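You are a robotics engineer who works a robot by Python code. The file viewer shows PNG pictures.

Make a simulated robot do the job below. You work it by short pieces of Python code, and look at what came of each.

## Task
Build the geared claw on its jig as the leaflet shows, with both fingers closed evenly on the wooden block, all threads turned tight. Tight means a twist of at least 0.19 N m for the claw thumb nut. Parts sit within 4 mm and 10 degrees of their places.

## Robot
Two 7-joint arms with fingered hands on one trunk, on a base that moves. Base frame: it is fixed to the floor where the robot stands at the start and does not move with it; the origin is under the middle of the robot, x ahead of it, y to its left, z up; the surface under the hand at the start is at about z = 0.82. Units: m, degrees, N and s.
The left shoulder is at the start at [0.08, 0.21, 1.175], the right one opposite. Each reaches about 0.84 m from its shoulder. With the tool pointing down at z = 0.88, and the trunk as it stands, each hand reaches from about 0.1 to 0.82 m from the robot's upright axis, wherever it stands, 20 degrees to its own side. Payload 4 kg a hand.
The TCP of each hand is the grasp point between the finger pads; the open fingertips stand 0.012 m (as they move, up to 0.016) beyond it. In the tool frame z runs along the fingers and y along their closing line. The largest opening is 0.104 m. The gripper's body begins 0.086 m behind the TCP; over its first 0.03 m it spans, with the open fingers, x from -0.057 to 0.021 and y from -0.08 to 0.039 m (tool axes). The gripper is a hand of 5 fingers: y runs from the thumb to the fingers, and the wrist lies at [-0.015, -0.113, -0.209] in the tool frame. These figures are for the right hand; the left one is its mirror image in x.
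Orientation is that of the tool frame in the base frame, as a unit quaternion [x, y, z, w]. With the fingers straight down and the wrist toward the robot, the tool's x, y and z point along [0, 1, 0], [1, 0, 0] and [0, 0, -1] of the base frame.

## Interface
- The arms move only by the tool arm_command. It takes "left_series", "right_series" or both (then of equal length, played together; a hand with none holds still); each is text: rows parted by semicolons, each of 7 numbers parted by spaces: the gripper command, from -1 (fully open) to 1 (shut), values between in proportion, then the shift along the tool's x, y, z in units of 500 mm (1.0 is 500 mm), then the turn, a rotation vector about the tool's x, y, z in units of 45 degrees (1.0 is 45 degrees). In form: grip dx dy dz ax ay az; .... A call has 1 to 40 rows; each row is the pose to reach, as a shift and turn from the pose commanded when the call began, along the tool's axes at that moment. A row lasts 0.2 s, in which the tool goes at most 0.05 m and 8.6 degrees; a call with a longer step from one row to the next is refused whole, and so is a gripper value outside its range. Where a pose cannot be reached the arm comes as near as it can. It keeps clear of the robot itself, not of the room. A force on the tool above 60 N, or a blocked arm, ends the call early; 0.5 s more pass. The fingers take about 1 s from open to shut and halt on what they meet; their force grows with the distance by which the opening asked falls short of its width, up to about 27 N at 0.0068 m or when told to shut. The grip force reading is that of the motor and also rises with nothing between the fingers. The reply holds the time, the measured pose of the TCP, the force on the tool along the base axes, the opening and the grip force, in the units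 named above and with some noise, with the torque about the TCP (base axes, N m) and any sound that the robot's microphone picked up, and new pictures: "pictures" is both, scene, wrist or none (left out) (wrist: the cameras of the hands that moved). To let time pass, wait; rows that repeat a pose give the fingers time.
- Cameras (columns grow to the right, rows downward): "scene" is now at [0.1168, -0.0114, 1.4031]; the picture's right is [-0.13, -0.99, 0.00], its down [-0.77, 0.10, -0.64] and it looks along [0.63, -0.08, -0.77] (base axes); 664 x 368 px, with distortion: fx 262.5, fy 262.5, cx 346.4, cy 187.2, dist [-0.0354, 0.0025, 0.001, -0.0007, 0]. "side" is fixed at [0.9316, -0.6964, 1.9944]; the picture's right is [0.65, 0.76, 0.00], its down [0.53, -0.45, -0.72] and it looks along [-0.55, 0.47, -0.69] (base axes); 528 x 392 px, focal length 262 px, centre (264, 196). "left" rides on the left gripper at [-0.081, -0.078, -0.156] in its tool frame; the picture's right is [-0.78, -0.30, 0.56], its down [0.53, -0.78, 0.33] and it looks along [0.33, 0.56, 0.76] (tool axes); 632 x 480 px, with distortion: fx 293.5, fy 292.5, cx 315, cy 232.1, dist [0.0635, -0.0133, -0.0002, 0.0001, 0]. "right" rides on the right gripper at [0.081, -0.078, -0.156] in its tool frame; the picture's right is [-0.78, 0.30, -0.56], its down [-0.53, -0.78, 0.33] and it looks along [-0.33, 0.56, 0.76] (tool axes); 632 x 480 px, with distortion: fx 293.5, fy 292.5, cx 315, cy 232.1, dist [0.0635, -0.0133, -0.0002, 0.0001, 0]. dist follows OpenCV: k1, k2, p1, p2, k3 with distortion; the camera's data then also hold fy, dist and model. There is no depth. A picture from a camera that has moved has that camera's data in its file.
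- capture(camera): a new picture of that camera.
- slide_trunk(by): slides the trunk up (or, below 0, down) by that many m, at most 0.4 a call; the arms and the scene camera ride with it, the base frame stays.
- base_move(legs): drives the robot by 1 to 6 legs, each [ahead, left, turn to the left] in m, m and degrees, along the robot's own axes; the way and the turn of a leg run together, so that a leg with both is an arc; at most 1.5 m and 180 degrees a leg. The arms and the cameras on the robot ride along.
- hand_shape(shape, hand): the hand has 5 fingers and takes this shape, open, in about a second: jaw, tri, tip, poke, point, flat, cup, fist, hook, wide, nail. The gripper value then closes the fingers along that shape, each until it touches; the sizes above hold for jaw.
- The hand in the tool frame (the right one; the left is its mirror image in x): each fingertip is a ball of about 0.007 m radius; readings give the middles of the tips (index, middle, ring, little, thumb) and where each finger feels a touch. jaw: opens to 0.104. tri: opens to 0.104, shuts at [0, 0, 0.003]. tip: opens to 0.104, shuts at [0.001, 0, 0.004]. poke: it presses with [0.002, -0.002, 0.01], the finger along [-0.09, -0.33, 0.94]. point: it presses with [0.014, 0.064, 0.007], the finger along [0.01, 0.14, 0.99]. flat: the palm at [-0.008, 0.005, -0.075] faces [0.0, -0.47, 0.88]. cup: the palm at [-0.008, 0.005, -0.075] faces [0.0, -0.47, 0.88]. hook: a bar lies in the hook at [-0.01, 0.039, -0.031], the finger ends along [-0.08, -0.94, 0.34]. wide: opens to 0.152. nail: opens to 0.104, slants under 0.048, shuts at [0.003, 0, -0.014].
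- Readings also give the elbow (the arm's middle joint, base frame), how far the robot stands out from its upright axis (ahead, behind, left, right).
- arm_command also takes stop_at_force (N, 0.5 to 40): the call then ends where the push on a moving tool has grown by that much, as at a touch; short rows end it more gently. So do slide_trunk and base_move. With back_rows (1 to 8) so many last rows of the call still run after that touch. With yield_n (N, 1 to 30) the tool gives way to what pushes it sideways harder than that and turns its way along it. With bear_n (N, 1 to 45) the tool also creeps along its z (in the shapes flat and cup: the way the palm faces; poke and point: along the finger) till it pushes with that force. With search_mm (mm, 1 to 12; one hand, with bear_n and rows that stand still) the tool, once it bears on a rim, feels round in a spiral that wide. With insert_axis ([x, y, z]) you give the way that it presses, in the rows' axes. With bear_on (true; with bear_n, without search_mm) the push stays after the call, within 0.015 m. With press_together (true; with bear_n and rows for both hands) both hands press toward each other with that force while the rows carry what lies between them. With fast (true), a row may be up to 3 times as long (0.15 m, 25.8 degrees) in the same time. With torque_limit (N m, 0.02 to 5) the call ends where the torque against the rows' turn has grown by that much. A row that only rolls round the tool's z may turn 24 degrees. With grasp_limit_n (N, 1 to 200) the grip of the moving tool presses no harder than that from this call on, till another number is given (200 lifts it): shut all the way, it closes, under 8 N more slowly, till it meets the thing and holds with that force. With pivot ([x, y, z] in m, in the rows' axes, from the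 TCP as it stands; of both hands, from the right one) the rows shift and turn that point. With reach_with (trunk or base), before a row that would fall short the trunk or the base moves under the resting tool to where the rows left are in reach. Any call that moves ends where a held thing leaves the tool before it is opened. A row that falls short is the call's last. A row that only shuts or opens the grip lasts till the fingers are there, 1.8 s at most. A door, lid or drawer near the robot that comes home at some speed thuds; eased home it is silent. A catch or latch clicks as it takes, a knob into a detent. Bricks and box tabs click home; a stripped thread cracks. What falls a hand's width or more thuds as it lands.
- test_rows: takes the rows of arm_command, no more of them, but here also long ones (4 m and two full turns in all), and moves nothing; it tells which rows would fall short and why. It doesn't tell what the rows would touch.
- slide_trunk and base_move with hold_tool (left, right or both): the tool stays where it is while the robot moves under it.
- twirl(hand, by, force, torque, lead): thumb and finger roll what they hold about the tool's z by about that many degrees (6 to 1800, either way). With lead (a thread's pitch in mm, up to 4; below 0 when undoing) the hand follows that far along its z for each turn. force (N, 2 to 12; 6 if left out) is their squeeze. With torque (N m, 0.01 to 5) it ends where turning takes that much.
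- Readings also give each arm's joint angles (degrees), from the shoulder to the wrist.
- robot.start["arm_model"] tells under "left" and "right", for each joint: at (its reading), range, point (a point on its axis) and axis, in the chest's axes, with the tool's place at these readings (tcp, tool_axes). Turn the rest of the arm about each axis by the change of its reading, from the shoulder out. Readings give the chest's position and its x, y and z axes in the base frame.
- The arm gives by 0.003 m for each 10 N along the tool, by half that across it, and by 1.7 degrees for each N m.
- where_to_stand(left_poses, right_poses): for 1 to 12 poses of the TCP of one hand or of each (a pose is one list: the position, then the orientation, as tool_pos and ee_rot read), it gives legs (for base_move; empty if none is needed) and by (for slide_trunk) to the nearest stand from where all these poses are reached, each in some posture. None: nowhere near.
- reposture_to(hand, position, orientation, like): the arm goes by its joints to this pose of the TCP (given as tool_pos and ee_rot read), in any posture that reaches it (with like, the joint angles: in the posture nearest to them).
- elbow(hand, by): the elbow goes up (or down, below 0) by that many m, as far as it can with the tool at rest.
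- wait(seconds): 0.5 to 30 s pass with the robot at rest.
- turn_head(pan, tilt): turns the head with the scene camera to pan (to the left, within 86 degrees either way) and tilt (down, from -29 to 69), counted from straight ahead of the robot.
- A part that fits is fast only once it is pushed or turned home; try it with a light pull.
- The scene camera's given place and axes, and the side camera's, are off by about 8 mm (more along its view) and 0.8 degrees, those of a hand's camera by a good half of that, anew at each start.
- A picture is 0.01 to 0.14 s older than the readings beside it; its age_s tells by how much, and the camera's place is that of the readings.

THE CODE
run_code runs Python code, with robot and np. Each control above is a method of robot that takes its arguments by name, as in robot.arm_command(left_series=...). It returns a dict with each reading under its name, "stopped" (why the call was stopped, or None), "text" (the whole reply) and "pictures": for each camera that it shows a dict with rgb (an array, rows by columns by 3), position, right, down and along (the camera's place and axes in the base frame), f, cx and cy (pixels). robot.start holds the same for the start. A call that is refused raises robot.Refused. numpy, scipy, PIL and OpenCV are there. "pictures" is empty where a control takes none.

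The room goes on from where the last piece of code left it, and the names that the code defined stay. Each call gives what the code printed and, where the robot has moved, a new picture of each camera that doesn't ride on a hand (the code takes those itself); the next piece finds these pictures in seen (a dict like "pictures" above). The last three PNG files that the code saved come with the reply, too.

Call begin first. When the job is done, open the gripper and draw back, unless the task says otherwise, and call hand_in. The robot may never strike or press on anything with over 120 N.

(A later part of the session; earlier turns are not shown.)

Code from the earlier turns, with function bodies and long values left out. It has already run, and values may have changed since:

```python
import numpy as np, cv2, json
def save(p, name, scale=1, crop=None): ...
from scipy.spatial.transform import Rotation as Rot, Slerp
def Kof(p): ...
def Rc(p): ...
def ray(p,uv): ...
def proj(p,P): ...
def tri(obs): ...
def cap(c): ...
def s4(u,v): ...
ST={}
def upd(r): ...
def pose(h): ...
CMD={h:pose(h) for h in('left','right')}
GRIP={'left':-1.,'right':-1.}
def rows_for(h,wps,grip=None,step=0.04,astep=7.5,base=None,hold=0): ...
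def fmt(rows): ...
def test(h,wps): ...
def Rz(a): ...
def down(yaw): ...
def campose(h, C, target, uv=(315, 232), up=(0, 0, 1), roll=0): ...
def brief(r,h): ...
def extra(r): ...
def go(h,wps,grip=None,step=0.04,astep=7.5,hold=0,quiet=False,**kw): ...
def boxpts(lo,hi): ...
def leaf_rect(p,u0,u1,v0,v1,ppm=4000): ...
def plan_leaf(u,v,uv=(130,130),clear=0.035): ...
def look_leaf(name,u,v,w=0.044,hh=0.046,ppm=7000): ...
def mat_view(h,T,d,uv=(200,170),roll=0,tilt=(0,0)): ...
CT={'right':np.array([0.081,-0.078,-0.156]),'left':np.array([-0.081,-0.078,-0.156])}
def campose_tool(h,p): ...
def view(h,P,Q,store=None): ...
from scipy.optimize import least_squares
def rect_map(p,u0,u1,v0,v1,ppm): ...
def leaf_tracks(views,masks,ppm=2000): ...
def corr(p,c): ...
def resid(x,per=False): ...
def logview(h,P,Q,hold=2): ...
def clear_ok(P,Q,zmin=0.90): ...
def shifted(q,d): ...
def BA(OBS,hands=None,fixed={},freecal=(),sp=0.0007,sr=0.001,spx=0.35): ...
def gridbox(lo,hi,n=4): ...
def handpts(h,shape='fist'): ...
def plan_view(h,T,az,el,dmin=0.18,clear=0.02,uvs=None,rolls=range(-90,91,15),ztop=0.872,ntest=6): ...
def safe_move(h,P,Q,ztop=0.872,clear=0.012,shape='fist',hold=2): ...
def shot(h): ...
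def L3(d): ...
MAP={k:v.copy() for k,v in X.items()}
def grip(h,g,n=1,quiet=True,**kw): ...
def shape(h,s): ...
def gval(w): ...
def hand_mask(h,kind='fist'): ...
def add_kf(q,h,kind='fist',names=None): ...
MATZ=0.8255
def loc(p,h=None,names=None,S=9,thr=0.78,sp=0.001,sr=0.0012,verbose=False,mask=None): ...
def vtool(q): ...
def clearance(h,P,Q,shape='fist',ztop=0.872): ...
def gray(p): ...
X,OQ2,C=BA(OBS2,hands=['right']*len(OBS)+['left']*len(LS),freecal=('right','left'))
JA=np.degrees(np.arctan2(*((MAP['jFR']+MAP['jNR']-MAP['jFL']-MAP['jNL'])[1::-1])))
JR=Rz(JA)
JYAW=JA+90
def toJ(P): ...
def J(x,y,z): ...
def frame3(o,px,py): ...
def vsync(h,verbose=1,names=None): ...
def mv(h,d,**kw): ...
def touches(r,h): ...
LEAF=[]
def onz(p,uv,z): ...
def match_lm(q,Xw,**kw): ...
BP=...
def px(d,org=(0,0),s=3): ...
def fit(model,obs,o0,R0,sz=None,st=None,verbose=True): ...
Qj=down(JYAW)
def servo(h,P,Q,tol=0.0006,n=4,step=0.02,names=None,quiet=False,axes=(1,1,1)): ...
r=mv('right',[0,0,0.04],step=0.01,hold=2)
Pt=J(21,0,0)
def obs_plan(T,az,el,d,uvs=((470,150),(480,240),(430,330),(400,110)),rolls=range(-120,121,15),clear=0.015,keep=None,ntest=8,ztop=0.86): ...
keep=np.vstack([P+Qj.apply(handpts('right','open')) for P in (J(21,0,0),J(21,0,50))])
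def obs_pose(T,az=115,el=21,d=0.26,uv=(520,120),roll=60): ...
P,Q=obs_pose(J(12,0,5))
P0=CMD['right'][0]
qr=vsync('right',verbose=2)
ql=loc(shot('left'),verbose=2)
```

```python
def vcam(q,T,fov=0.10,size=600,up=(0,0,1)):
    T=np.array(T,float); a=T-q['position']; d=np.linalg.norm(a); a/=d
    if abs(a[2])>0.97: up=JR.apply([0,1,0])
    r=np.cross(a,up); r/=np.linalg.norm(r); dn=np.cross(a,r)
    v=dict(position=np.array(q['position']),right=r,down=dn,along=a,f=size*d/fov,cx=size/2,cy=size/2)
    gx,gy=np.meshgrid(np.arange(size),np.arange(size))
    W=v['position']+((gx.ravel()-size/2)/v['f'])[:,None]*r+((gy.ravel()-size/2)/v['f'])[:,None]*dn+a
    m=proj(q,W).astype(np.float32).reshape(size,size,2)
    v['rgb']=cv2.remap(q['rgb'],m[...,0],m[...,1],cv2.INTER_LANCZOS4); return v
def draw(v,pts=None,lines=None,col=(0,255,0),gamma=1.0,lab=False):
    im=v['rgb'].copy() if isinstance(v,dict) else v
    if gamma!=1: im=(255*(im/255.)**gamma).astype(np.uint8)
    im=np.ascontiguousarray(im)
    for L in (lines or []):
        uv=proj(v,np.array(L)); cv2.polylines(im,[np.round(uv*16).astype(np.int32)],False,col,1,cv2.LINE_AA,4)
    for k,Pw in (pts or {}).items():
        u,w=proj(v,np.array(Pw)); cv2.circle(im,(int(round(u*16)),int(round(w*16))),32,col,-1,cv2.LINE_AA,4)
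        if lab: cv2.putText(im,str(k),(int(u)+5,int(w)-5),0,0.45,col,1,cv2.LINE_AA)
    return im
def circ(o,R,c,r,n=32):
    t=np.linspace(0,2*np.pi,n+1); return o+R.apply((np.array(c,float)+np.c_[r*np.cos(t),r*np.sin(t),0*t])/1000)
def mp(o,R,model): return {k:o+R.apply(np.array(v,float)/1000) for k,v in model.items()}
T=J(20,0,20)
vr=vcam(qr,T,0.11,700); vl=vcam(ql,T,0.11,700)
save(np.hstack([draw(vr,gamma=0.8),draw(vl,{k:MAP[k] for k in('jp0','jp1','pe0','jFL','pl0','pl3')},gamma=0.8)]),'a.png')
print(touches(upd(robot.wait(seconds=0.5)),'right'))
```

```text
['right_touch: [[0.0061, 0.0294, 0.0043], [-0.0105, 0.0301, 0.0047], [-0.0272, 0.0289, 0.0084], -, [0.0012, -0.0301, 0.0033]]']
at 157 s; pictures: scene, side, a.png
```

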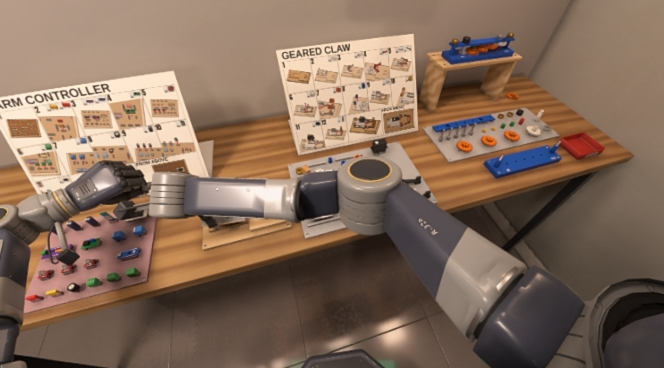

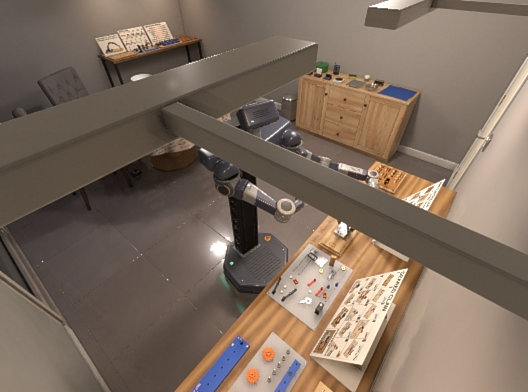

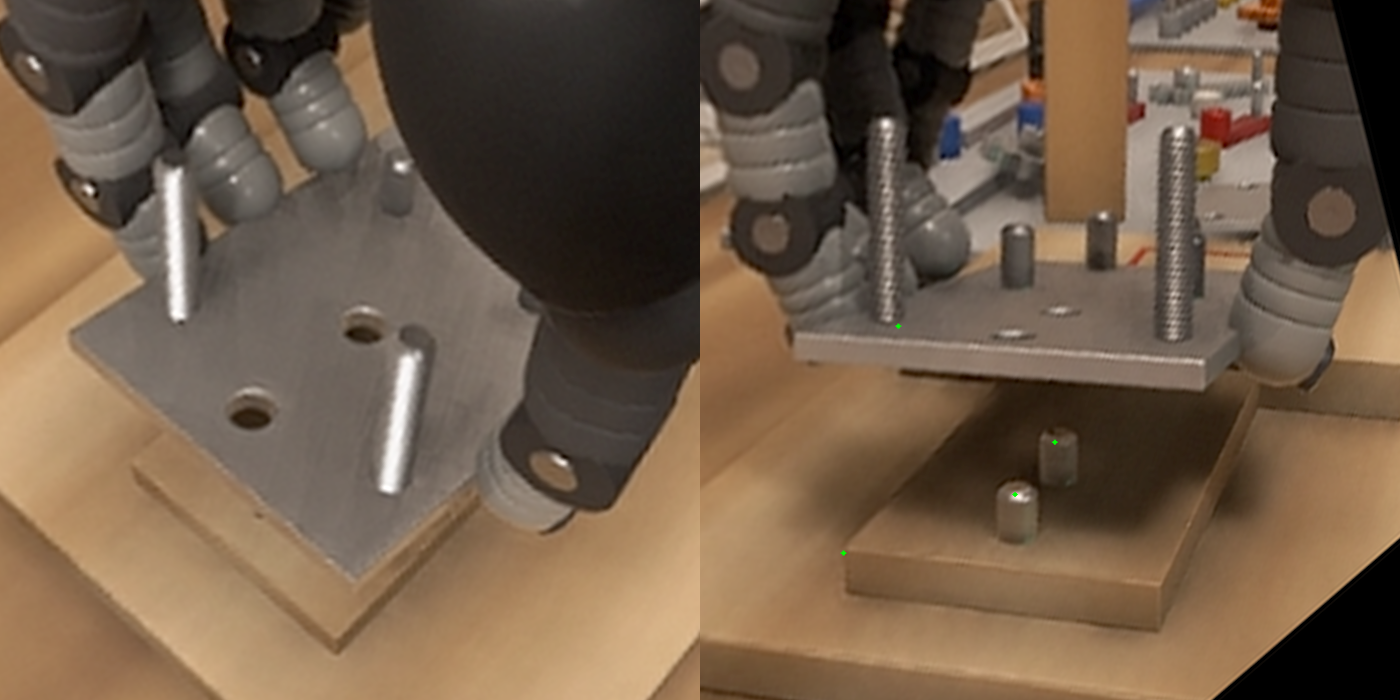

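```python
def sub(d,dx=700): return {k:(v[0]-dx,v[1]) for k,v in d.items()}
def fitv(model,obs,o0,R0,sz=None,st=None,sig=1.5,verbose=True):
    def f(x):
        R=Rot.from_rotvec(x[3:])*R0; e=[]
        for q,d in obs:
            e.append(((proj(q,o0+x[:3]+R.apply(np.array([model[k] for k in d],float)/1000))-np.array(list(d.values())))/sig).ravel())
        e.append(x[:3]/[0.05,0.05,sz or 0.05]); e.append(x[3:]/[np.radians(st or 60),np.radians(st or 60),1])
        return np.concatenate(e)
    s=least_squares(f,np.zeros(6),loss='soft_l1',f_scale=2,x_scale=1e-3)
    o=o0+s.x[:3]; R=Rot.from_rotvec(s.x[3:])*R0
    if verbose:
        sd=np.sqrt(np.diag(np.linalg.inv(s.jac.T@s.jac)))
        print('fit J',np.round(toJ(o),1),'ypr',np.round((JR.inv()*R).as_euler('ZYX',degrees=True),1),'sd',np.round(sd[:3]*1000,1),np.round(np.degrees(sd[3:]),1),'res',np.round(np.hypot(*(s.fun[:-6].reshape(-1,2).T))*sig,0))
    return o,R
ob=[(vr,dict(bp0=(70,334),bp3=(357,580),h0=(252,409),h1=(365,324),post0=(173,159),post1=(414,338),gp0=(400,163))),
    (vl,sub(dict(bp0=(796,336),bp3=(1203,361),h0=(1013,334),h1=(1060,311),post0=(887,121),post1=(1178,130),gp0=(1018,228),lp0=(1102,214))))]
fitv(BP,ob[:1],J(0,0,25),JR); fitv(BP,ob[1:],J(0,0,25),JR)
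o,R=fitv(BP,ob,J(0,0,25),JR)
def inhand(h,o,R):
    P,Q=CMD[h]; return Q.inv().apply(o-P),Q.inv()*R
def tool_for(G,o,R):
    Q=R*G[1].inv(); return o-Q.apply(G[0]),Q
G=inhand('right',o,R); print(G[0])
P,Q=tool_for(G,J(0,0,16),JR); print(toJ(P),np.degrees((Q*Qj.inv()).as_rotvec()),test('right',[(P,Q)]))
```

```text
fit J [-1.6 -0.5 28.5] ypr [-1.3  7.8 -2.1] sd [0.4 0.3 0.7] [0.4 0.3 0.2] res [2. 2. 1. 2. 4. 1. 4.]
fit J [-1.3 -0.4 28.9] ypr [-1.6  7.4 -1.5] sd [0.4 0.8 0.3] [0.2 0.2 0.2] res [3. 1. 1. 1. 3. 1. 1. 0.]
fit J [-1.8 -0.6 29. ] ypr [-1.5  7.4 -1.7] sd [0.1 0.1 0.1] [0.2 0.2 0.1] res [3. 1. 1. 1. 3. 0. 7. 2. 3. 2. 1. 4. 0. 1. 1.]
[ 0.0207 -0.0013 -0.0016]
[20.7234  1.8287 17.1026] [-7.0371 -2.6169  1.4692] every row is in reach
right fingertips at the last pose, as now bent (base frame): [[0.533, 0.261, 0.857], [0.536, 0.245, 0.859], [0.534, 0.229, 0.865], [0.548, 0.217, 0.879], [0.466, 0.243, 0.857]]
at 157 s; pictures: scene, side
```

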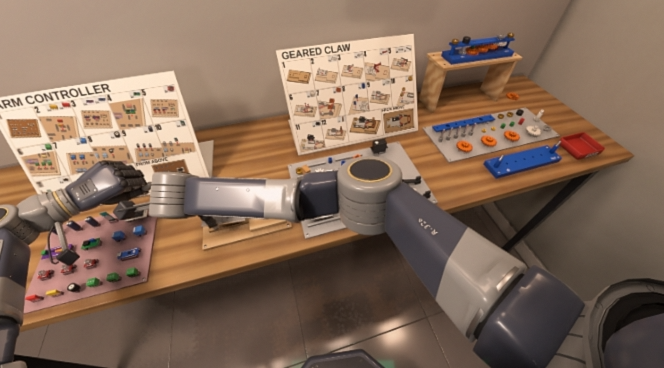

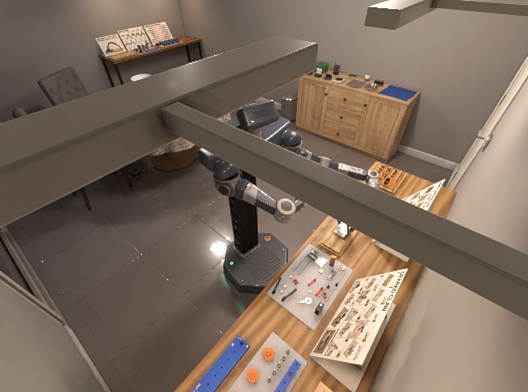

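```python
JIGLM=['jFL','jNL','jNR','jFR','pl0','pl1','pl3','rr0','rr1','rr2','rr3','jcFL','jcNL','pe0','mFL','mNL','rB0','rB3']+LEAF
go('right',[(P,Q)],step=0.004,astep=2,hold=2)
def raw(h,d,rv=(0,0,0),n=1,hold=2,**kw):
    # shift d (base frame) from the pose now commanded
    P,Q=CMD[h]; dl=Q.inv().apply(d); rl=Q.inv().apply(rv)
    rows=[[GRIP[h],*(dl*i/n/0.5),*(np.array(rl)*i/n/45)] for i in range(1,n+1)]; rows+=[rows[-1]]*hold
    r=upd(robot.arm_command(**{h+'_series':fmt(rows)},**kw)); CMD[h]=(P+d,Rot.from_rotvec(np.radians(rv))*Q); return r
pics=[shot('right')]; seq=[(0,0,0),(0,0,0),(.5,0,0),(.5,0,0),(.5,0,0),(-.5,0,0),(-.5,0,0),(-.5,0,0),(0,.5,0),(0,.5,0),(0,-.5,0),(0,-.5,0),(0,0,-1),(0,0,-1),(0,0,1),(0,0,1)]
for d in seq:
    raw('right',JR.apply(d)/1000); pics.append(shot('right'))
for d,p in zip([None]+seq,pics):
    q=loc(p,names=JIGLM); Pv,Qv=vtool(q)
    print(d,np.round(toJ(Pv)-toJ(P),2),np.round(np.degrees((Qv*Q.inv()).as_rotvec()),2),'read',np.round(toJ(p['read'][0])-toJ(P),1),len(q['ms']),p['age_s'])
```

```text
right t=157.8 stop=None pos=[0.5011 0.25   0.8602] F=[-0.3, 0.2, -2.0] T=[0.0, -0.02, 0.01] open=0.0511 gf=20.0 err [-1.2 -1.1  1.4] 0.3 ["right joints allow a turn about the tool's z of: [30.0, -90.0]"]
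None [ 1.23 -0.97  0.32] [-0.18 -0.24 -0.3 ] read [ 0.9 -1.4  1.4] 13 0.055
(0, 0, 0) [ 1.39 -0.82  0.3 ] [-0.16 -0.24 -0.32] read [ 0.9 -1.3  1.5] 12 0.025
(0, 0, 0) [ 1.4  -0.85  0.25] [-0.16 -0.24 -0.32] read [ 0.9 -1.3  1.4] 12 0.027
(0.5, 0, 0) [ 1.41 -0.84  0.25] [-0.16 -0.24 -0.32] read [ 0.9 -1.3  1.4] 12 0.03
(0.5, 0, 0) [ 2.62 -0.61 -0.02] [-0.18 -0.24 -0.34] read [ 1.9 -1.7  0.4] 13 0.033
(0.5, 0, 0) [ 2.6  -0.62 -0.14] [-0.2  -0.23 -0.34] read [ 1.8 -1.7  0.3] 13 0.035
(-0.5, 0, 0) [ 2.21 -0.65  0.81] [-0.18 -0.22 -0.31] read [ 1.7 -1.3  1.6] 13 0.038
(-0.5, 0, 0) [ 1.79 -0.57  0.73] [-0.2  -0.2  -0.32] read [ 1.3 -1.2  1.5] 12 0.041
(-0.5, 0, 0) [ 2.32 -1.72  0.3 ] [-0.23 -0.21 -0.35] read [ 1.9 -1.3  0.9] 13 0.044
(0, 0.5, 0) [ 1.34 -0.89  0.8 ] [-0.16 -0.21 -0.3 ] read [ 1.6 -0.9  1.7] 12 0.047
(0, 0.5, 0) [ 1.25 -0.74  0.72] [-0.14 -0.24 -0.32] read [ 1.4 -0.7  1.6] 13 0.049
(0, -0.5, 0) [ 1.34 -0.73  0.64] [-0.15 -0.24 -0.32] read [ 1.4 -0.7  1.6] 13 0.052
(0, -0.5, 0) [ 1.7  -1.99  0.51] [-0.18 -0.29 -0.32] read [ 1.2 -1.5  1.6] 13 0.055
(0, 0, -1) [ 1.38 -1.83 -0.88] [-0.19 -0.22 -0.32] read [ 0.3 -3.9  1. ] 12 0.024
(0, 0, -1) [ 0.85 -1.69 -1.28] [-0.16 -0.22 -0.32] read [ 0.4 -2.6 -0.1] 12 0.027
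(0, 0, 1) [ 0.76 -0.66 -1.62] [-0.21 -0.22 -0.33] read [-0.7 -0.8  0.2] 12 0.03
(0, 0, 1) [ 0.42 -0.63 -0.83] [-0.21 -0.22 -0.34] read [-0.1  0.2  1.2] 12 0.032
at 169 s; pictures: scene, side
```

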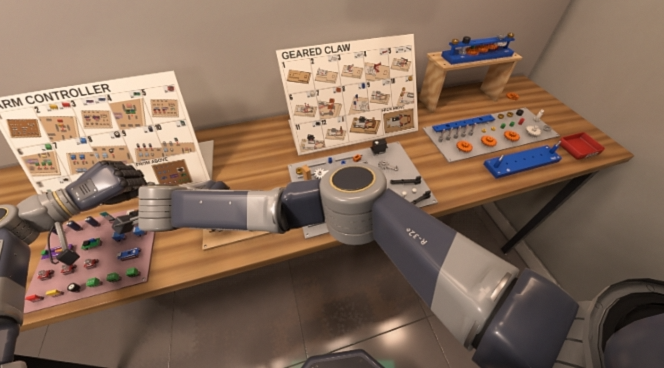

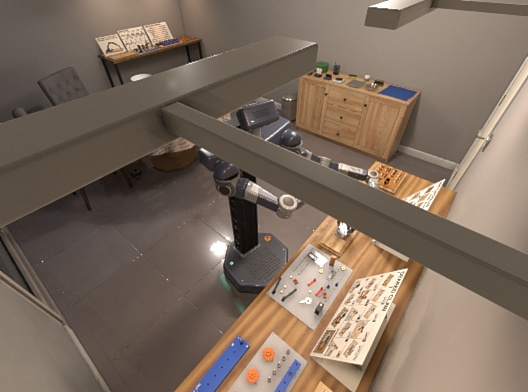

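```python
def trunk(by,**kw):
    r=upd(robot.slide_trunk(by=by,**kw))
    if 'hold_tool' not in kw:
        for h in CMD: CMD[h]=(CMD[h][0]+[0,0,by],CMD[h][1])
    return r
pics=[]
for by in (0.004,0.004,-0.004,-0.002,-0.002):
    r=trunk(by); pics.append(shot('right')); print(r['chest position'],r['right_joint angles'],extra(r)[1:],r['clock'])
for p in pics:
    q=loc(p,names=JIGLM); Pv,Qv=vtool(q); print(np.round(toJ(Pv)-toJ(P),2),np.round(np.degrees((Qv*Q.inv()).as_rotvec()),2))
def both(T,fov=0.08,size=700,pr=None,lines=None,gamma=0.8,fn='a.png',lnames=None):
    global qr,ql,vr,vl
    qr=loc(shot('right'),names=JIGLM,verbose=1); ql=loc(shot('left'),names=lnames or JIGLM,verbose=1)
    vr=vcam(qr,T,fov,size); vl=vcam(ql,T,fov,size)
    save(np.hstack([draw(vr,pr,lines,gamma=gamma),draw(vl,pr,lines,gamma=gamma)]),fn)
    print('tool J',np.round(toJ(vtool(qr)[0]),1))
both(J(14,0,14),0.10)
```

```text
[0.004, 0.0017, 1.1757] [-35.6, 76.6, -85.4, 40.7, 38.5, -74.9, 71.1] [] 169.7
[0.0027, 0.003, 1.1801] [-35.6, 76.6, -85.3, 40.8, 38.4, -75.0, 71.1] [] 170.3
[0.003, 0.0031, 1.18] [-35.6, 76.2, -85.4, 40.6, 38.1, -74.7, 71.3] [] 171.1
[0.0025, 0.0026, 1.173] [-35.5, 76.8, -85.9, 40.9, 38.9, -75.0, 71.3] [] 171.8
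[0.0023, 0.0025, 1.1731] [-35.5, 76.5, -85.9, 40.9, 38.7, -74.8, 71.4] [] 172.6
[ 0.33 -1.21  3.45] [-0.17 -0.22 -0.3 ]
[ 0.43 -1.32  7.45] [-0.19 -0.27 -0.31]
[ 1.01 -1.29  3.23] [-0.22 -0.26 -0.32]
[ 0.27 -1.17  2.4 ] [-0.15 -0.26 -0.31]
[ 0.73 -1.72 -0.32] [-0.16 -0.23 -0.3 ]
right n=12 med=0.32 d=[ 0.6  0.2 -1. ] [-0.02 -0.05 -0.04] 
left n=3 med=0.13 d=[ 0.  -1.   0.3] [0.   0.02 0.02] 
tool J [21.5  0.1 16.8]
at 173 s; pictures: scene, side, a.png
```

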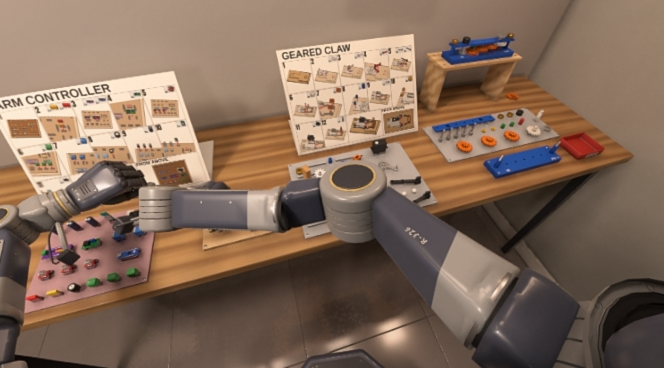

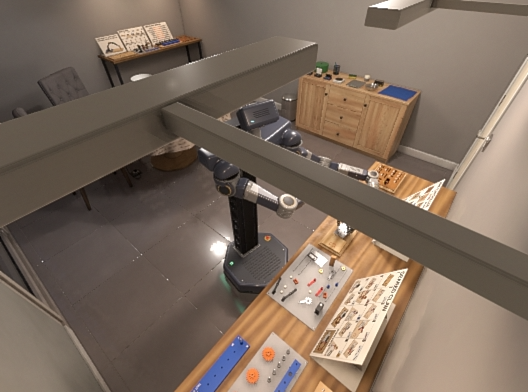

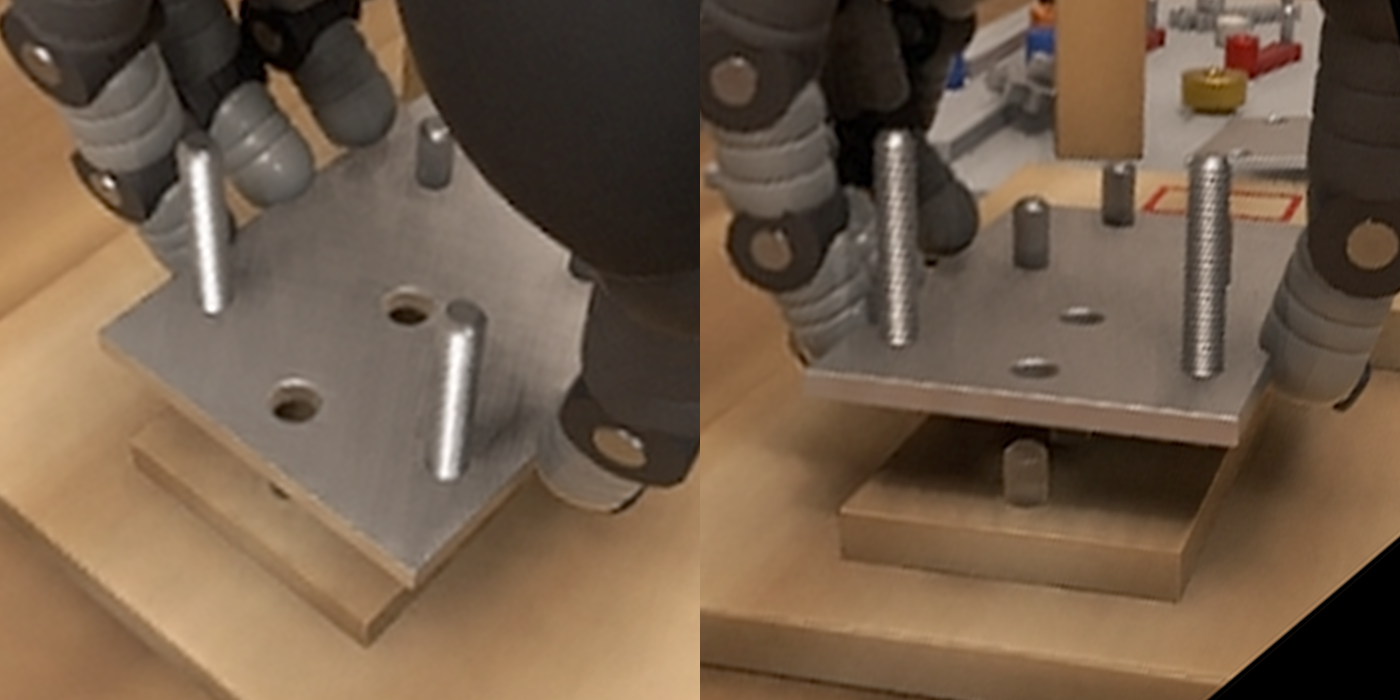

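```python
ob=[(vr,dict(bp0=(100,334),bp3=(415,573),h0=(297,400),h1=(410,304),post0=(199,143),post1=(466,312),gp0=(433,128))),
    (vl,sub(dict(bp0=(804,371),bp3=(1238,419),h0=(1035,367),h1=(1083,315),post0=(896,135),post1=(1210,160),gp0=(1031,202),lp0=(1118,163))))]
fitv(BP,ob[:1],J(0,0,15),JR); fitv(BP,ob[1:],J(0,0,15),JR)
o,R=fitv(BP,ob,J(0,0,15),JR)
print(proj(vl,J(-10,24,-4.2)),(141,512),proj(vl,J(-10,-24,-4.2)),(481,541),proj(vl,J(0,0,-4.2)),(326,499))
print(proj(vr,J(-10,24,-4.2)),(131,439),proj(vr,J(-10,-24,-4.2)),(368,626))
print(toJ(CMD['right'][0]))
```

```text
fit J [ 1.3 -1.4 15.4] ypr [-0.1  0.7  0.1] sd [0.4 0.3 0.6] [0.3 0.3 0.3] res [3. 4. 1. 2. 2. 1. 4.]
fit J [ 1.8 -1.3 15.6] ypr [-0.4  0.   0.5] sd [0.3 0.7 0.3] [0.2 0.2 0.2] res [2. 1. 2. 2. 2. 1. 1. 1.]
fit J [ 1.2 -1.6 15.8] ypr [-0.3  0.2  0.4] sd [0.1 0.1 0.1] [0.2 0.2 0.1] res [4. 3. 1. 1. 1. 2. 7. 1. 2. 2. 2. 2. 2. 0. 1.]
[134.4419 514.9904] (141, 512) [477.1414 557.0052] (481, 541) [322.6552 505.6064] (326, 499)
[127.0609 438.4037] (131, 439) [365.4452 624.4903] (368, 626)
[20.7234  1.8287 17.1026]
at 173 s; pictures: none, as the robot has not moved
```

```python
raw('right',JR.apply([-1.2,1.2,-5])/1000,n=3)
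q=loc(shot('right'),names=JIGLM); print(np.round(toJ(vtool(q)[0]),1),'want',21.5-1.2,0.1+1.2)
r=raw('right',np.array([0,0,-0.013]),n=16,hold=0,stop_at_force=3); print(brief(r,'right'))
both(J(14,0,5),0.10)
```

```text
[19.9  1.8 11.8] want 20.3 1.3
t=175.9 stop=stopped in row 9 (right hand): the force on the tool changed by as much as was asked; the commanded pose now lies on the row's line, as far along as the tool got pos=[0.5003 0.2522 0.8512] F=[-5.4, -0.7, 2.5] T=[0.06, -0.06, 0.04] open=0.0469 gf=19.9
right n=11 med=0.34 d=[ 0.4 -0.3 -0.8] [-0.09 -0.01 -0.05] 
left n=5 med=0.09 d=[ 0.4 -0.5  0.3] [ 0.02  0.   -0.02] 
tool J [19.9 -0.3  7.5]
at 176 s; pictures: scene, side, a.png
```

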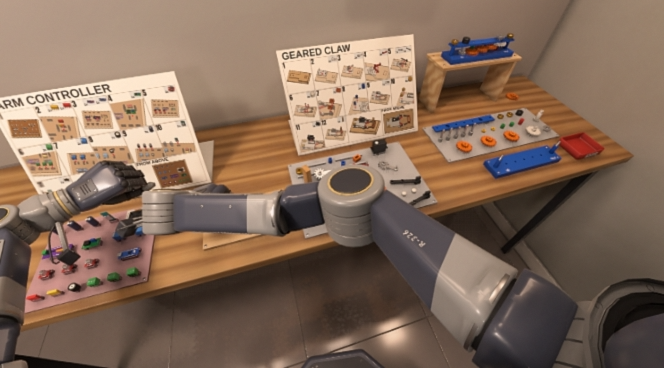

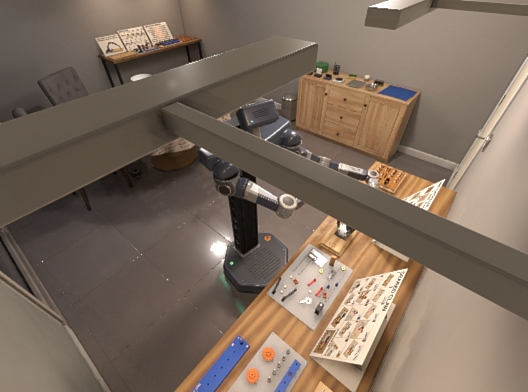

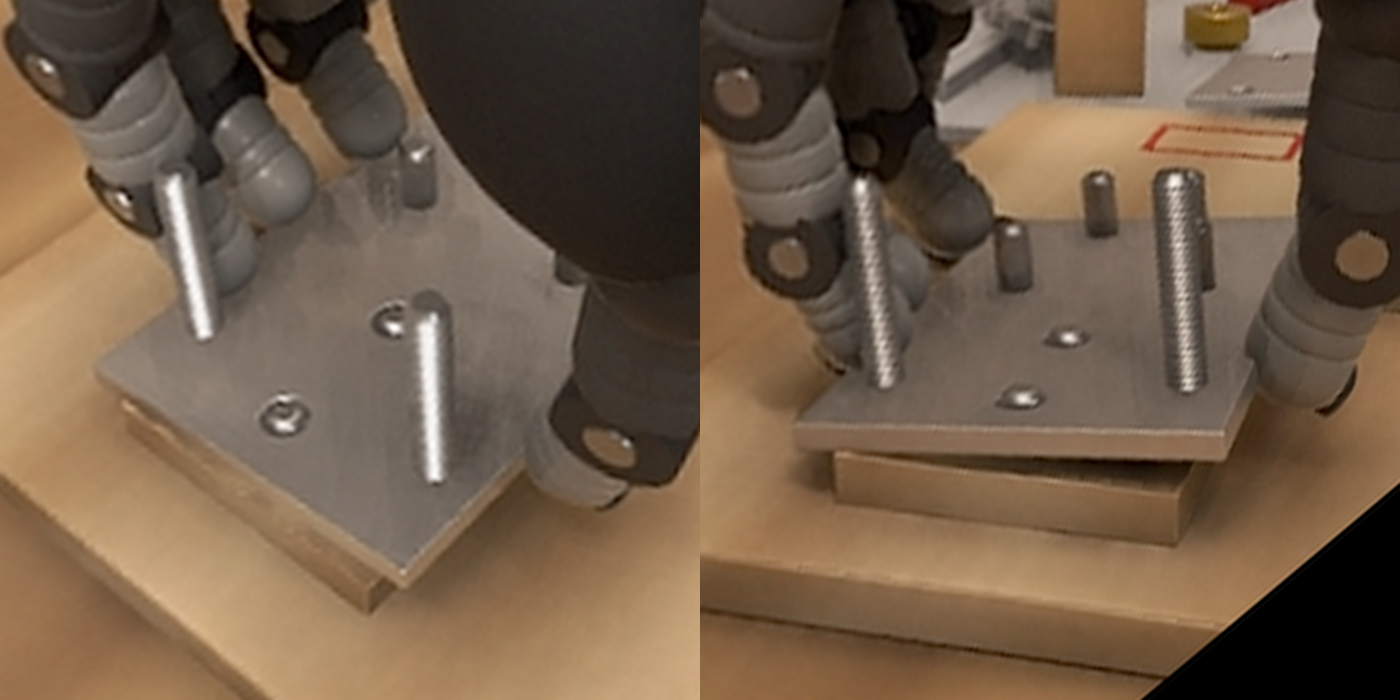

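```python
r=grip('right',gval(0.075),3,quiet=False)
CMD['right']=vtool(loc(shot('right'),names=JIGLM))
mv('right',[0,0,0.025],step=0.008,hold=2)
both(J(30,0,3),0.13)
```

```text
t=177.9 stop=None pos=[0.5007 0.2521 0.8504] F=[0.8, -0.1, 0.2] T=[-0.02, -0.03, 0.0] open=0.0748 gf=0.1 ["right joints allow a turn about the tool's z of: [20.0, -90.0]"]
right t=179.2 stop=None pos=[0.5019 0.2524 0.8755] F=[0.2, 0.9, 0.1] T=[-0.03, -0.01, -0.05] open=0.0747 gf=0.1 err [1.5 0.4 1.9] 0.2 ["right joints allow a turn about the tool's z of: [30.0, -90.0]"]
right n=12 med=0.29 d=[-0.9  0.8 -1.4] [ 0.02 -0.06  0.  ] 
left n=6 med=0.21 d=[-0.3 -0.9  0.4] [ 0.03 -0.    0.04] 
tool J [20.6  2.2 32.5]
at 179 s; pictures: scene, side, a.png
```

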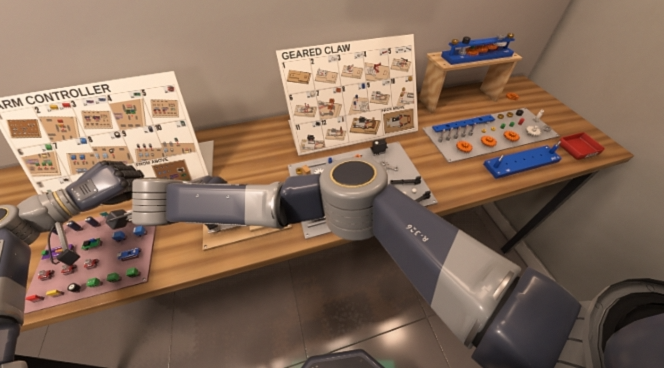

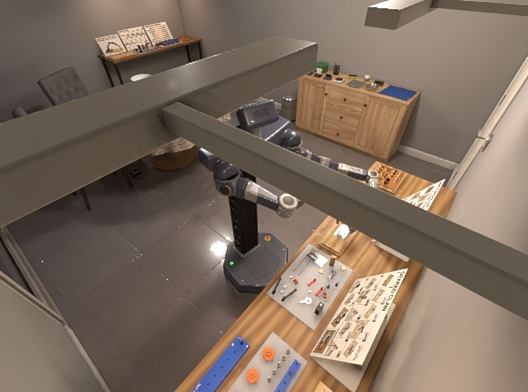

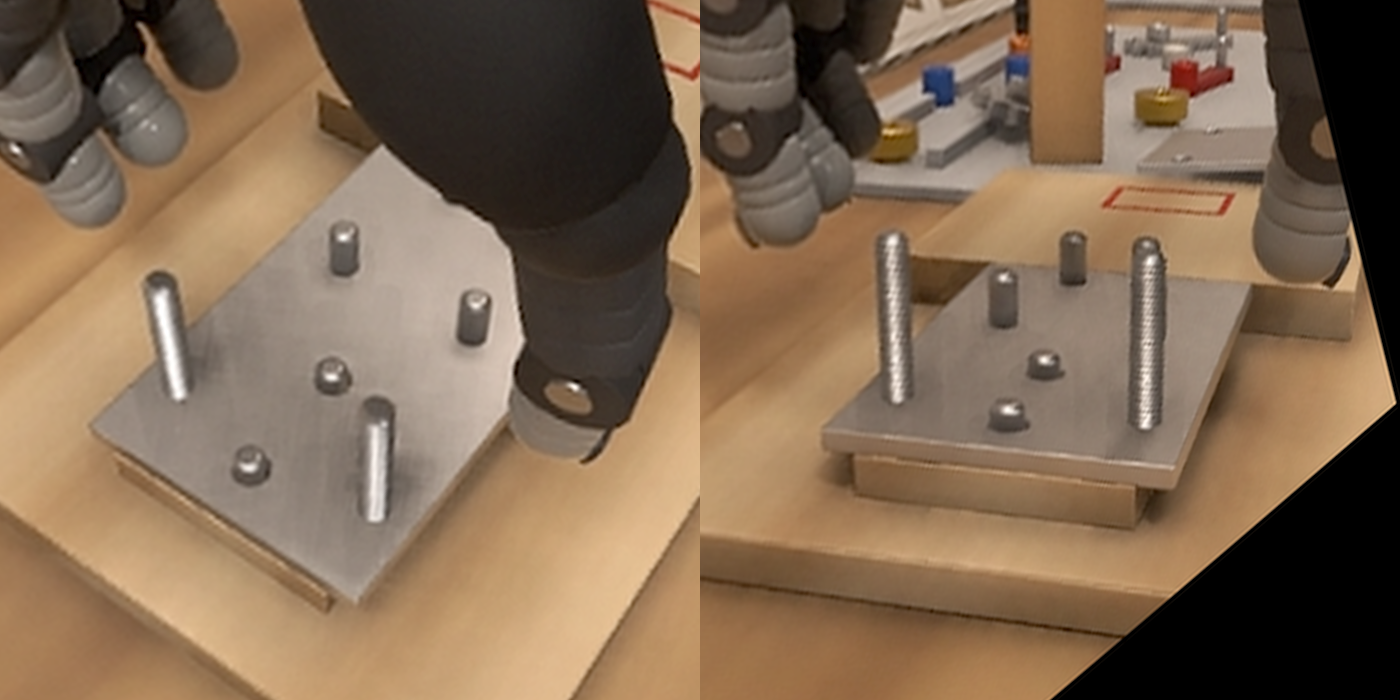

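```python
ob=[(vr,dict(bp0=(91,427),bp3=(357,596),post0=(160,277),post1=(378,404),gp0=(344,227),gp1=(477,296))),
    (vl,sub(dict(bp0=(822,433),bp3=(1175,469),post0=(892,236),post1=(1149,253),gp0=(1003,272),lp0=(1073,235),bp2=(1253,285),bp1=(990,264))))]
fitv(BP,ob[:1],J(0,0,0),JR); fitv(BP,ob[1:],J(0,0,0),JR)
o,R=fitv(BP,ob,J(0,0,0),JR)
def ortho(q,C,half=0.03,size=600,R=None):
    R=R or JR; t=(np.arange(size)-size/2)*2*half/size
    U,V=np.meshgrid(t,-t); W=np.array(C)+R.apply(np.c_[U.ravel(),V.ravel(),0*U.ravel()])
    m=proj(q,W).astype(np.float32).reshape(size,size,2)
    return cv2.remap(q['rgb'],m[...,0],m[...,1],cv2.INTER_LANCZOS4)
d=MAP['g2p']-MAP['g2h']; a2=np.degrees(np.arctan2(d[1],d[0])); print(a2,a2-JA)
d=MAP['g1p']-MAP['g1h']; a1=np.degrees(np.arctan2(d[1],d[0])); print(a1,a1-JA)
c=np.r_[MAP['g2h'][:2],MATZ+0.0058]+Rz(a2).apply([0.014,0,0])
i1=ortho(OQ2[0],c,0.035,700,Rz(a2)); i2=ortho(OQ2[1],c,0.035,700,Rz(a2))
v=vcam(OQ2[14],MAP['g2h']+[-0.008,-0.014,-0.005],0.075,700); v2=vcam(OQ2[12],MAP['g1h']+[0,-0.014,-0.005],0.075,700)
save(np.vstack([np.hstack([i1,i2]),np.hstack([v['rgb'],v2['rgb']])]),'a.png')
```

```text
fit J [ 0.6 -0.5  0.7] ypr [ 0.3 -0.1 -0.6] sd [0.4 0.4 0.7] [0.4 0.4 0.3] res [5. 2. 2. 1. 1. 0.]
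fit J [-1.1 -1.3  1. ] ypr [ 0.4  0.1 -0.1] sd [0.4 0.8 0.4] [0.2 0.3 0.2] res [3. 2. 2. 3. 3. 2. 3. 1.]
fit J [ 0.5 -0.7  0.6] ypr [ 0.3  0.1 -0.4] sd [0.2 0.2 0.2] [0.2 0.2 0.1] res [4. 3. 2. 1. 2. 1. 4. 5. 2. 2. 3. 2. 4. 2.]
-121.79323481399062 -41.4726380285789
-80.99929804554768 -0.6787012601359521
at 179 s; pictures: a.png
```

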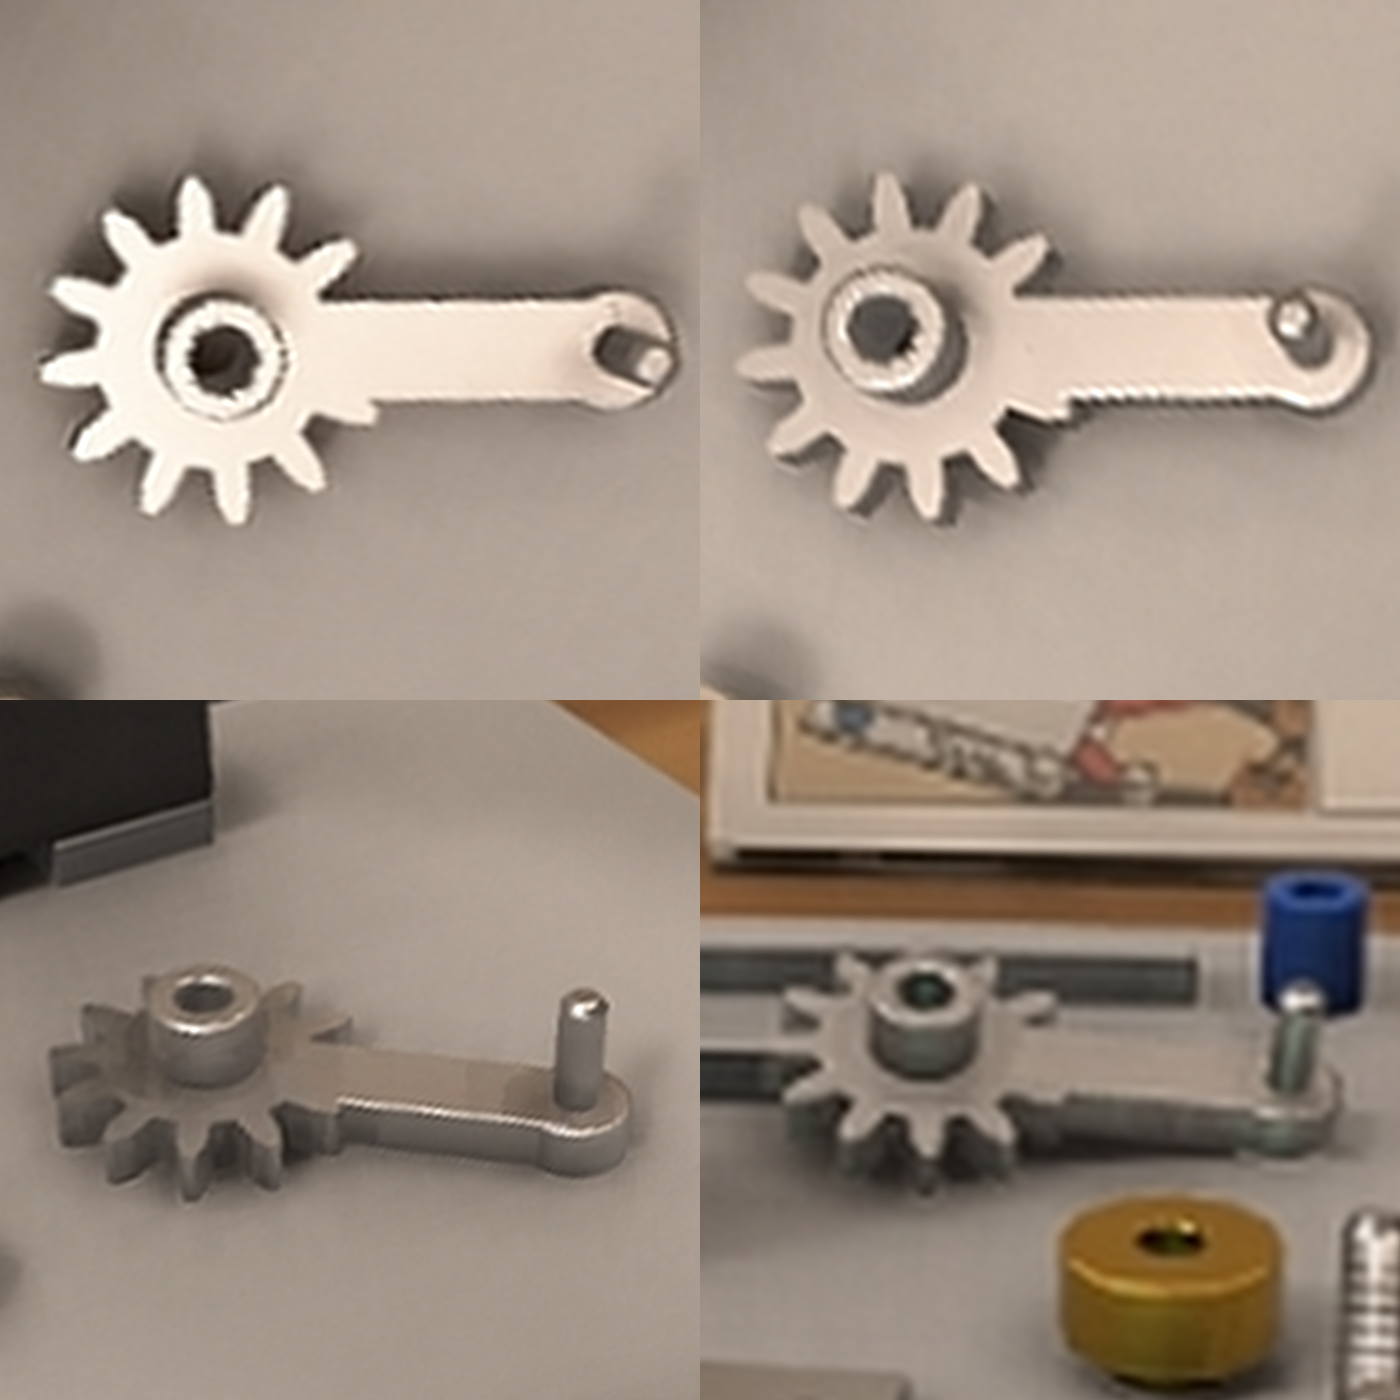

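```python
PO=np.array([0.4,-0.6,0.4])
def Pj(x,y,z): return J(x+PO[0],y+PO[1],z+PO[2])
CMD['right']=vtool(qr)
go('right',[(J(20,0,62),down(JYAW+15))],hold=2,step=0.015)
ims=[]
for sh,w in (('tip',0.012),('nail',0.012),('tri',0.012)):
    shape('right',sh); r=grip('right',gval(w),2)
    qr=loc(shot('right'),names=JIGLM); ql=loc(shot('left'),names=JIGLM); Pv,Qv=vtool(qr)
    tips=np.array(r['right_fingertips']); print(sh,r['right_opening'],tips[[0,1,4]]*1000)
    v=vcam(ql,Pv+[0,0,0.012],0.07,480)
    ims.append(draw(v,{'i':Pv+Qv.apply(tips[0]),'t':Pv+Qv.apply(tips[4]),'tcp':Pv},gamma=0.7,lab=True))
save(np.hstack(ims),'a.png'); save(ql,'b.png',1)
```

```text
right t=180.4 stop=None pos=[0.4997 0.251  0.9057] F=[0.3, 0.1, 0.2] T=[0.0, -0.02, 0.01] open=0.0747 gf=0.1 err [-0.7 -0.5  2. ] 0.3 ["right joints allow a turn about the tool's z of: [50.0, -80.0]"]
tip 0.0104 [[  1.7  11.7   4. ]
 [ -9.4  -4.  -46. ]
 [ -0.8 -12.8   1.8]]
nail 0.0116 [[  2.1  13.1 -13.7]
 [ -9.4  -4.  -46. ]
 [  2.2 -13.9 -14.8]]
tri 0.0102 [[  9.6  13.3   3.7]
 [ -9.3  12.5   3.8]
 [ -0.2 -14.2   3.1]]
at 190 s; pictures: scene, side, a.png, b.png
```

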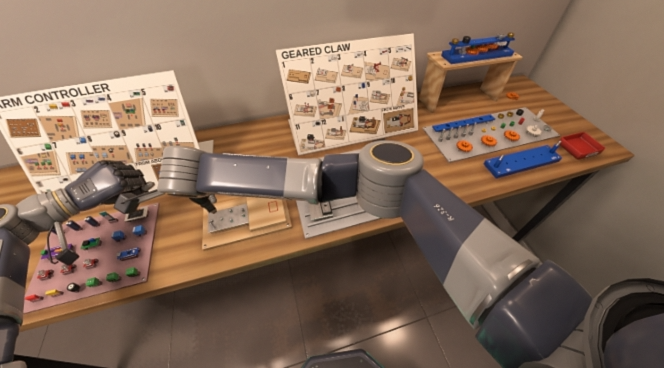

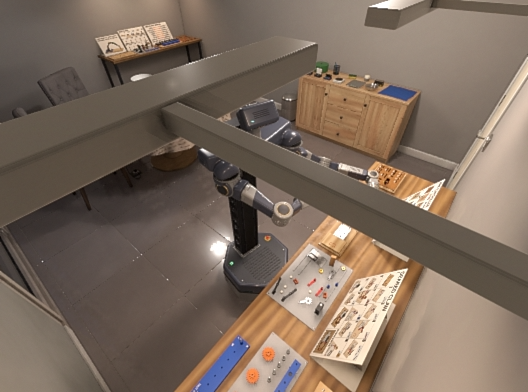

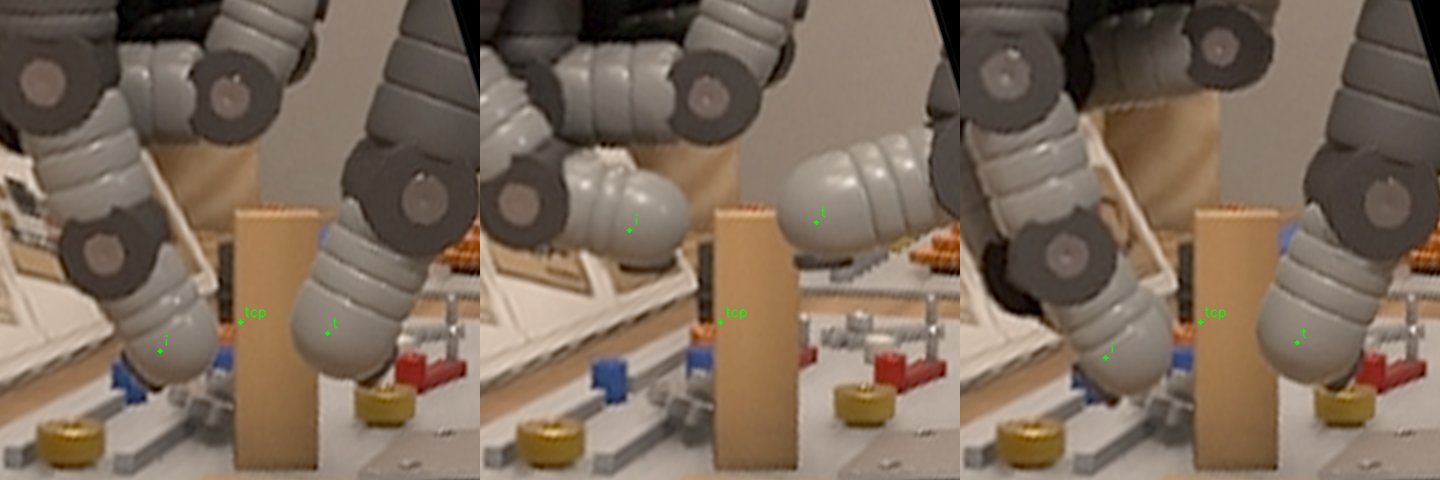

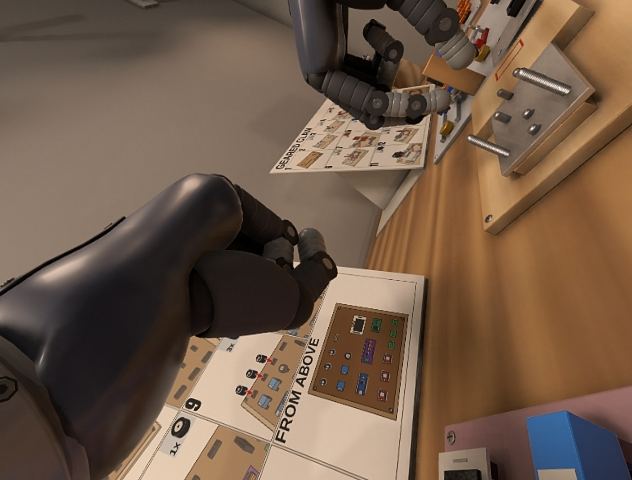

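```python
shape('right','tip'); grip('right',gval(0.024),2)
CMD['left']=vtool(ql)
go('left',[(CMD['left'][0]+[-0.07,0.0,0.06],CMD['left'][1])])
go('right',[(J(20,0,110),down(JYAW+15)),(np.array([0.50,-0.05,0.96]),down(JYAW+20))],step=0.03)
r=upd(robot.base_move(legs=[[0,0.14,0]])); print(r['text'])
CMD['left']=pose('left'); CMD['right']=pose('right')
q=loc(shot('right'),S=14,sp=0.005,sr=0.01,verbose=1)
q=loc(shot('left'),S=14,sp=0.005,sr=0.01,verbose=1)
```

```text
left t=193.8 stop=None pos=[0.4997 0.4    0.9891] F=[-0.2, 0.9, -0.3] T=[0.0, -0.01, -0.01] open=0.0 gf=0.0 err [-2.6  0.6  0.6] 0.3 ["left joints allow a turn about the tool's z of: [90.0, -240.0]"]
right t=197.0 stop=None pos=[ 0.4985 -0.0482  0.9589] F=[-0.6, 0.3, 0.2] T=[0.01, 0.02, 0.03] open=0.025 gf=0.1 err [-1.5  1.8 -1.1] 0.4 ["right joints allow a turn about the tool's z of: [150.0, -180.0]"]
clock: 198.2
left_tool_pos: [0.5006, 0.5461, 0.9854]
left_ee_rot: [0.882, 0.183, 0.337, 0.274]
left_force: [-0.5, 0.2, 0.4]
left_ft_torque: [-0.07, -0.02, 0.0]
left_opening: 0.0
left_grasp_force: 0.1
left_shape: fist
left_fingertips: [[-0.0052, -0.0053, -0.0581], [0.0101, -0.0076, -0.0586], [0.0247, -0.009, -0.0637], [0.0375, -0.0105, -0.0666], [-0.0191, 0.0178, -0.0192]]
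left_joint angles: [86.1, 55.0, -63.7, 71.8, 128.1, -78.0, -108.7]
left_elbow: [0.0806, 0.5965, 0.995]
right_tool_pos: [0.4987, 0.0991, 0.9596]
right_ee_rot: [0.503, 0.864, 0.0, -0.002]
right_force: [-0.1, -0.2, 0.3]
right_ft_torque: [-0.04, 0.02, 0.01]
right_opening: 0.025
right_grasp_force: 0.1
right_shape: tip
right_fingertips: [[-0.0007, 0.0191, 0.0036], [-0.0083, -0.0034, -0.0471], [-0.0254, -0.0065, -0.0565], [-0.0374, -0.0078, -0.0624], [0.0004, -0.0194, 0.0026]]
right_joint angles: [35.9, 75.3, -80.0, 104.3, 56.2, -72.5, 37.1]
right_elbow: [0.2995, -0.2484, 1.0966]
trunk travel left (down, up): [-0.551, 0.289]
robot x, y, heading: [0.0006, 0.1466, -0.4]
stands out: [0.551, 0.27, 0.631, 0.459]
chest position: [0.0025, 0.1507, 1.176]
chest axes: [[1.0, 0.0013, -0.0023], [-0.0013, 1.0, -0.0061], [0.0023, 0.0061, 1.0]]
head pan, tilt: [-7.4, 50.4]
right n=16 med=0.55 d=[-0.8  0.6 -0.8] [ 0.14 -0.14  0.25] 
left n=24 med=0.18 d=[-2.1  1.   2.8] [0.13 0.25 0.05]
at 198 s; pictures: scene, side
```

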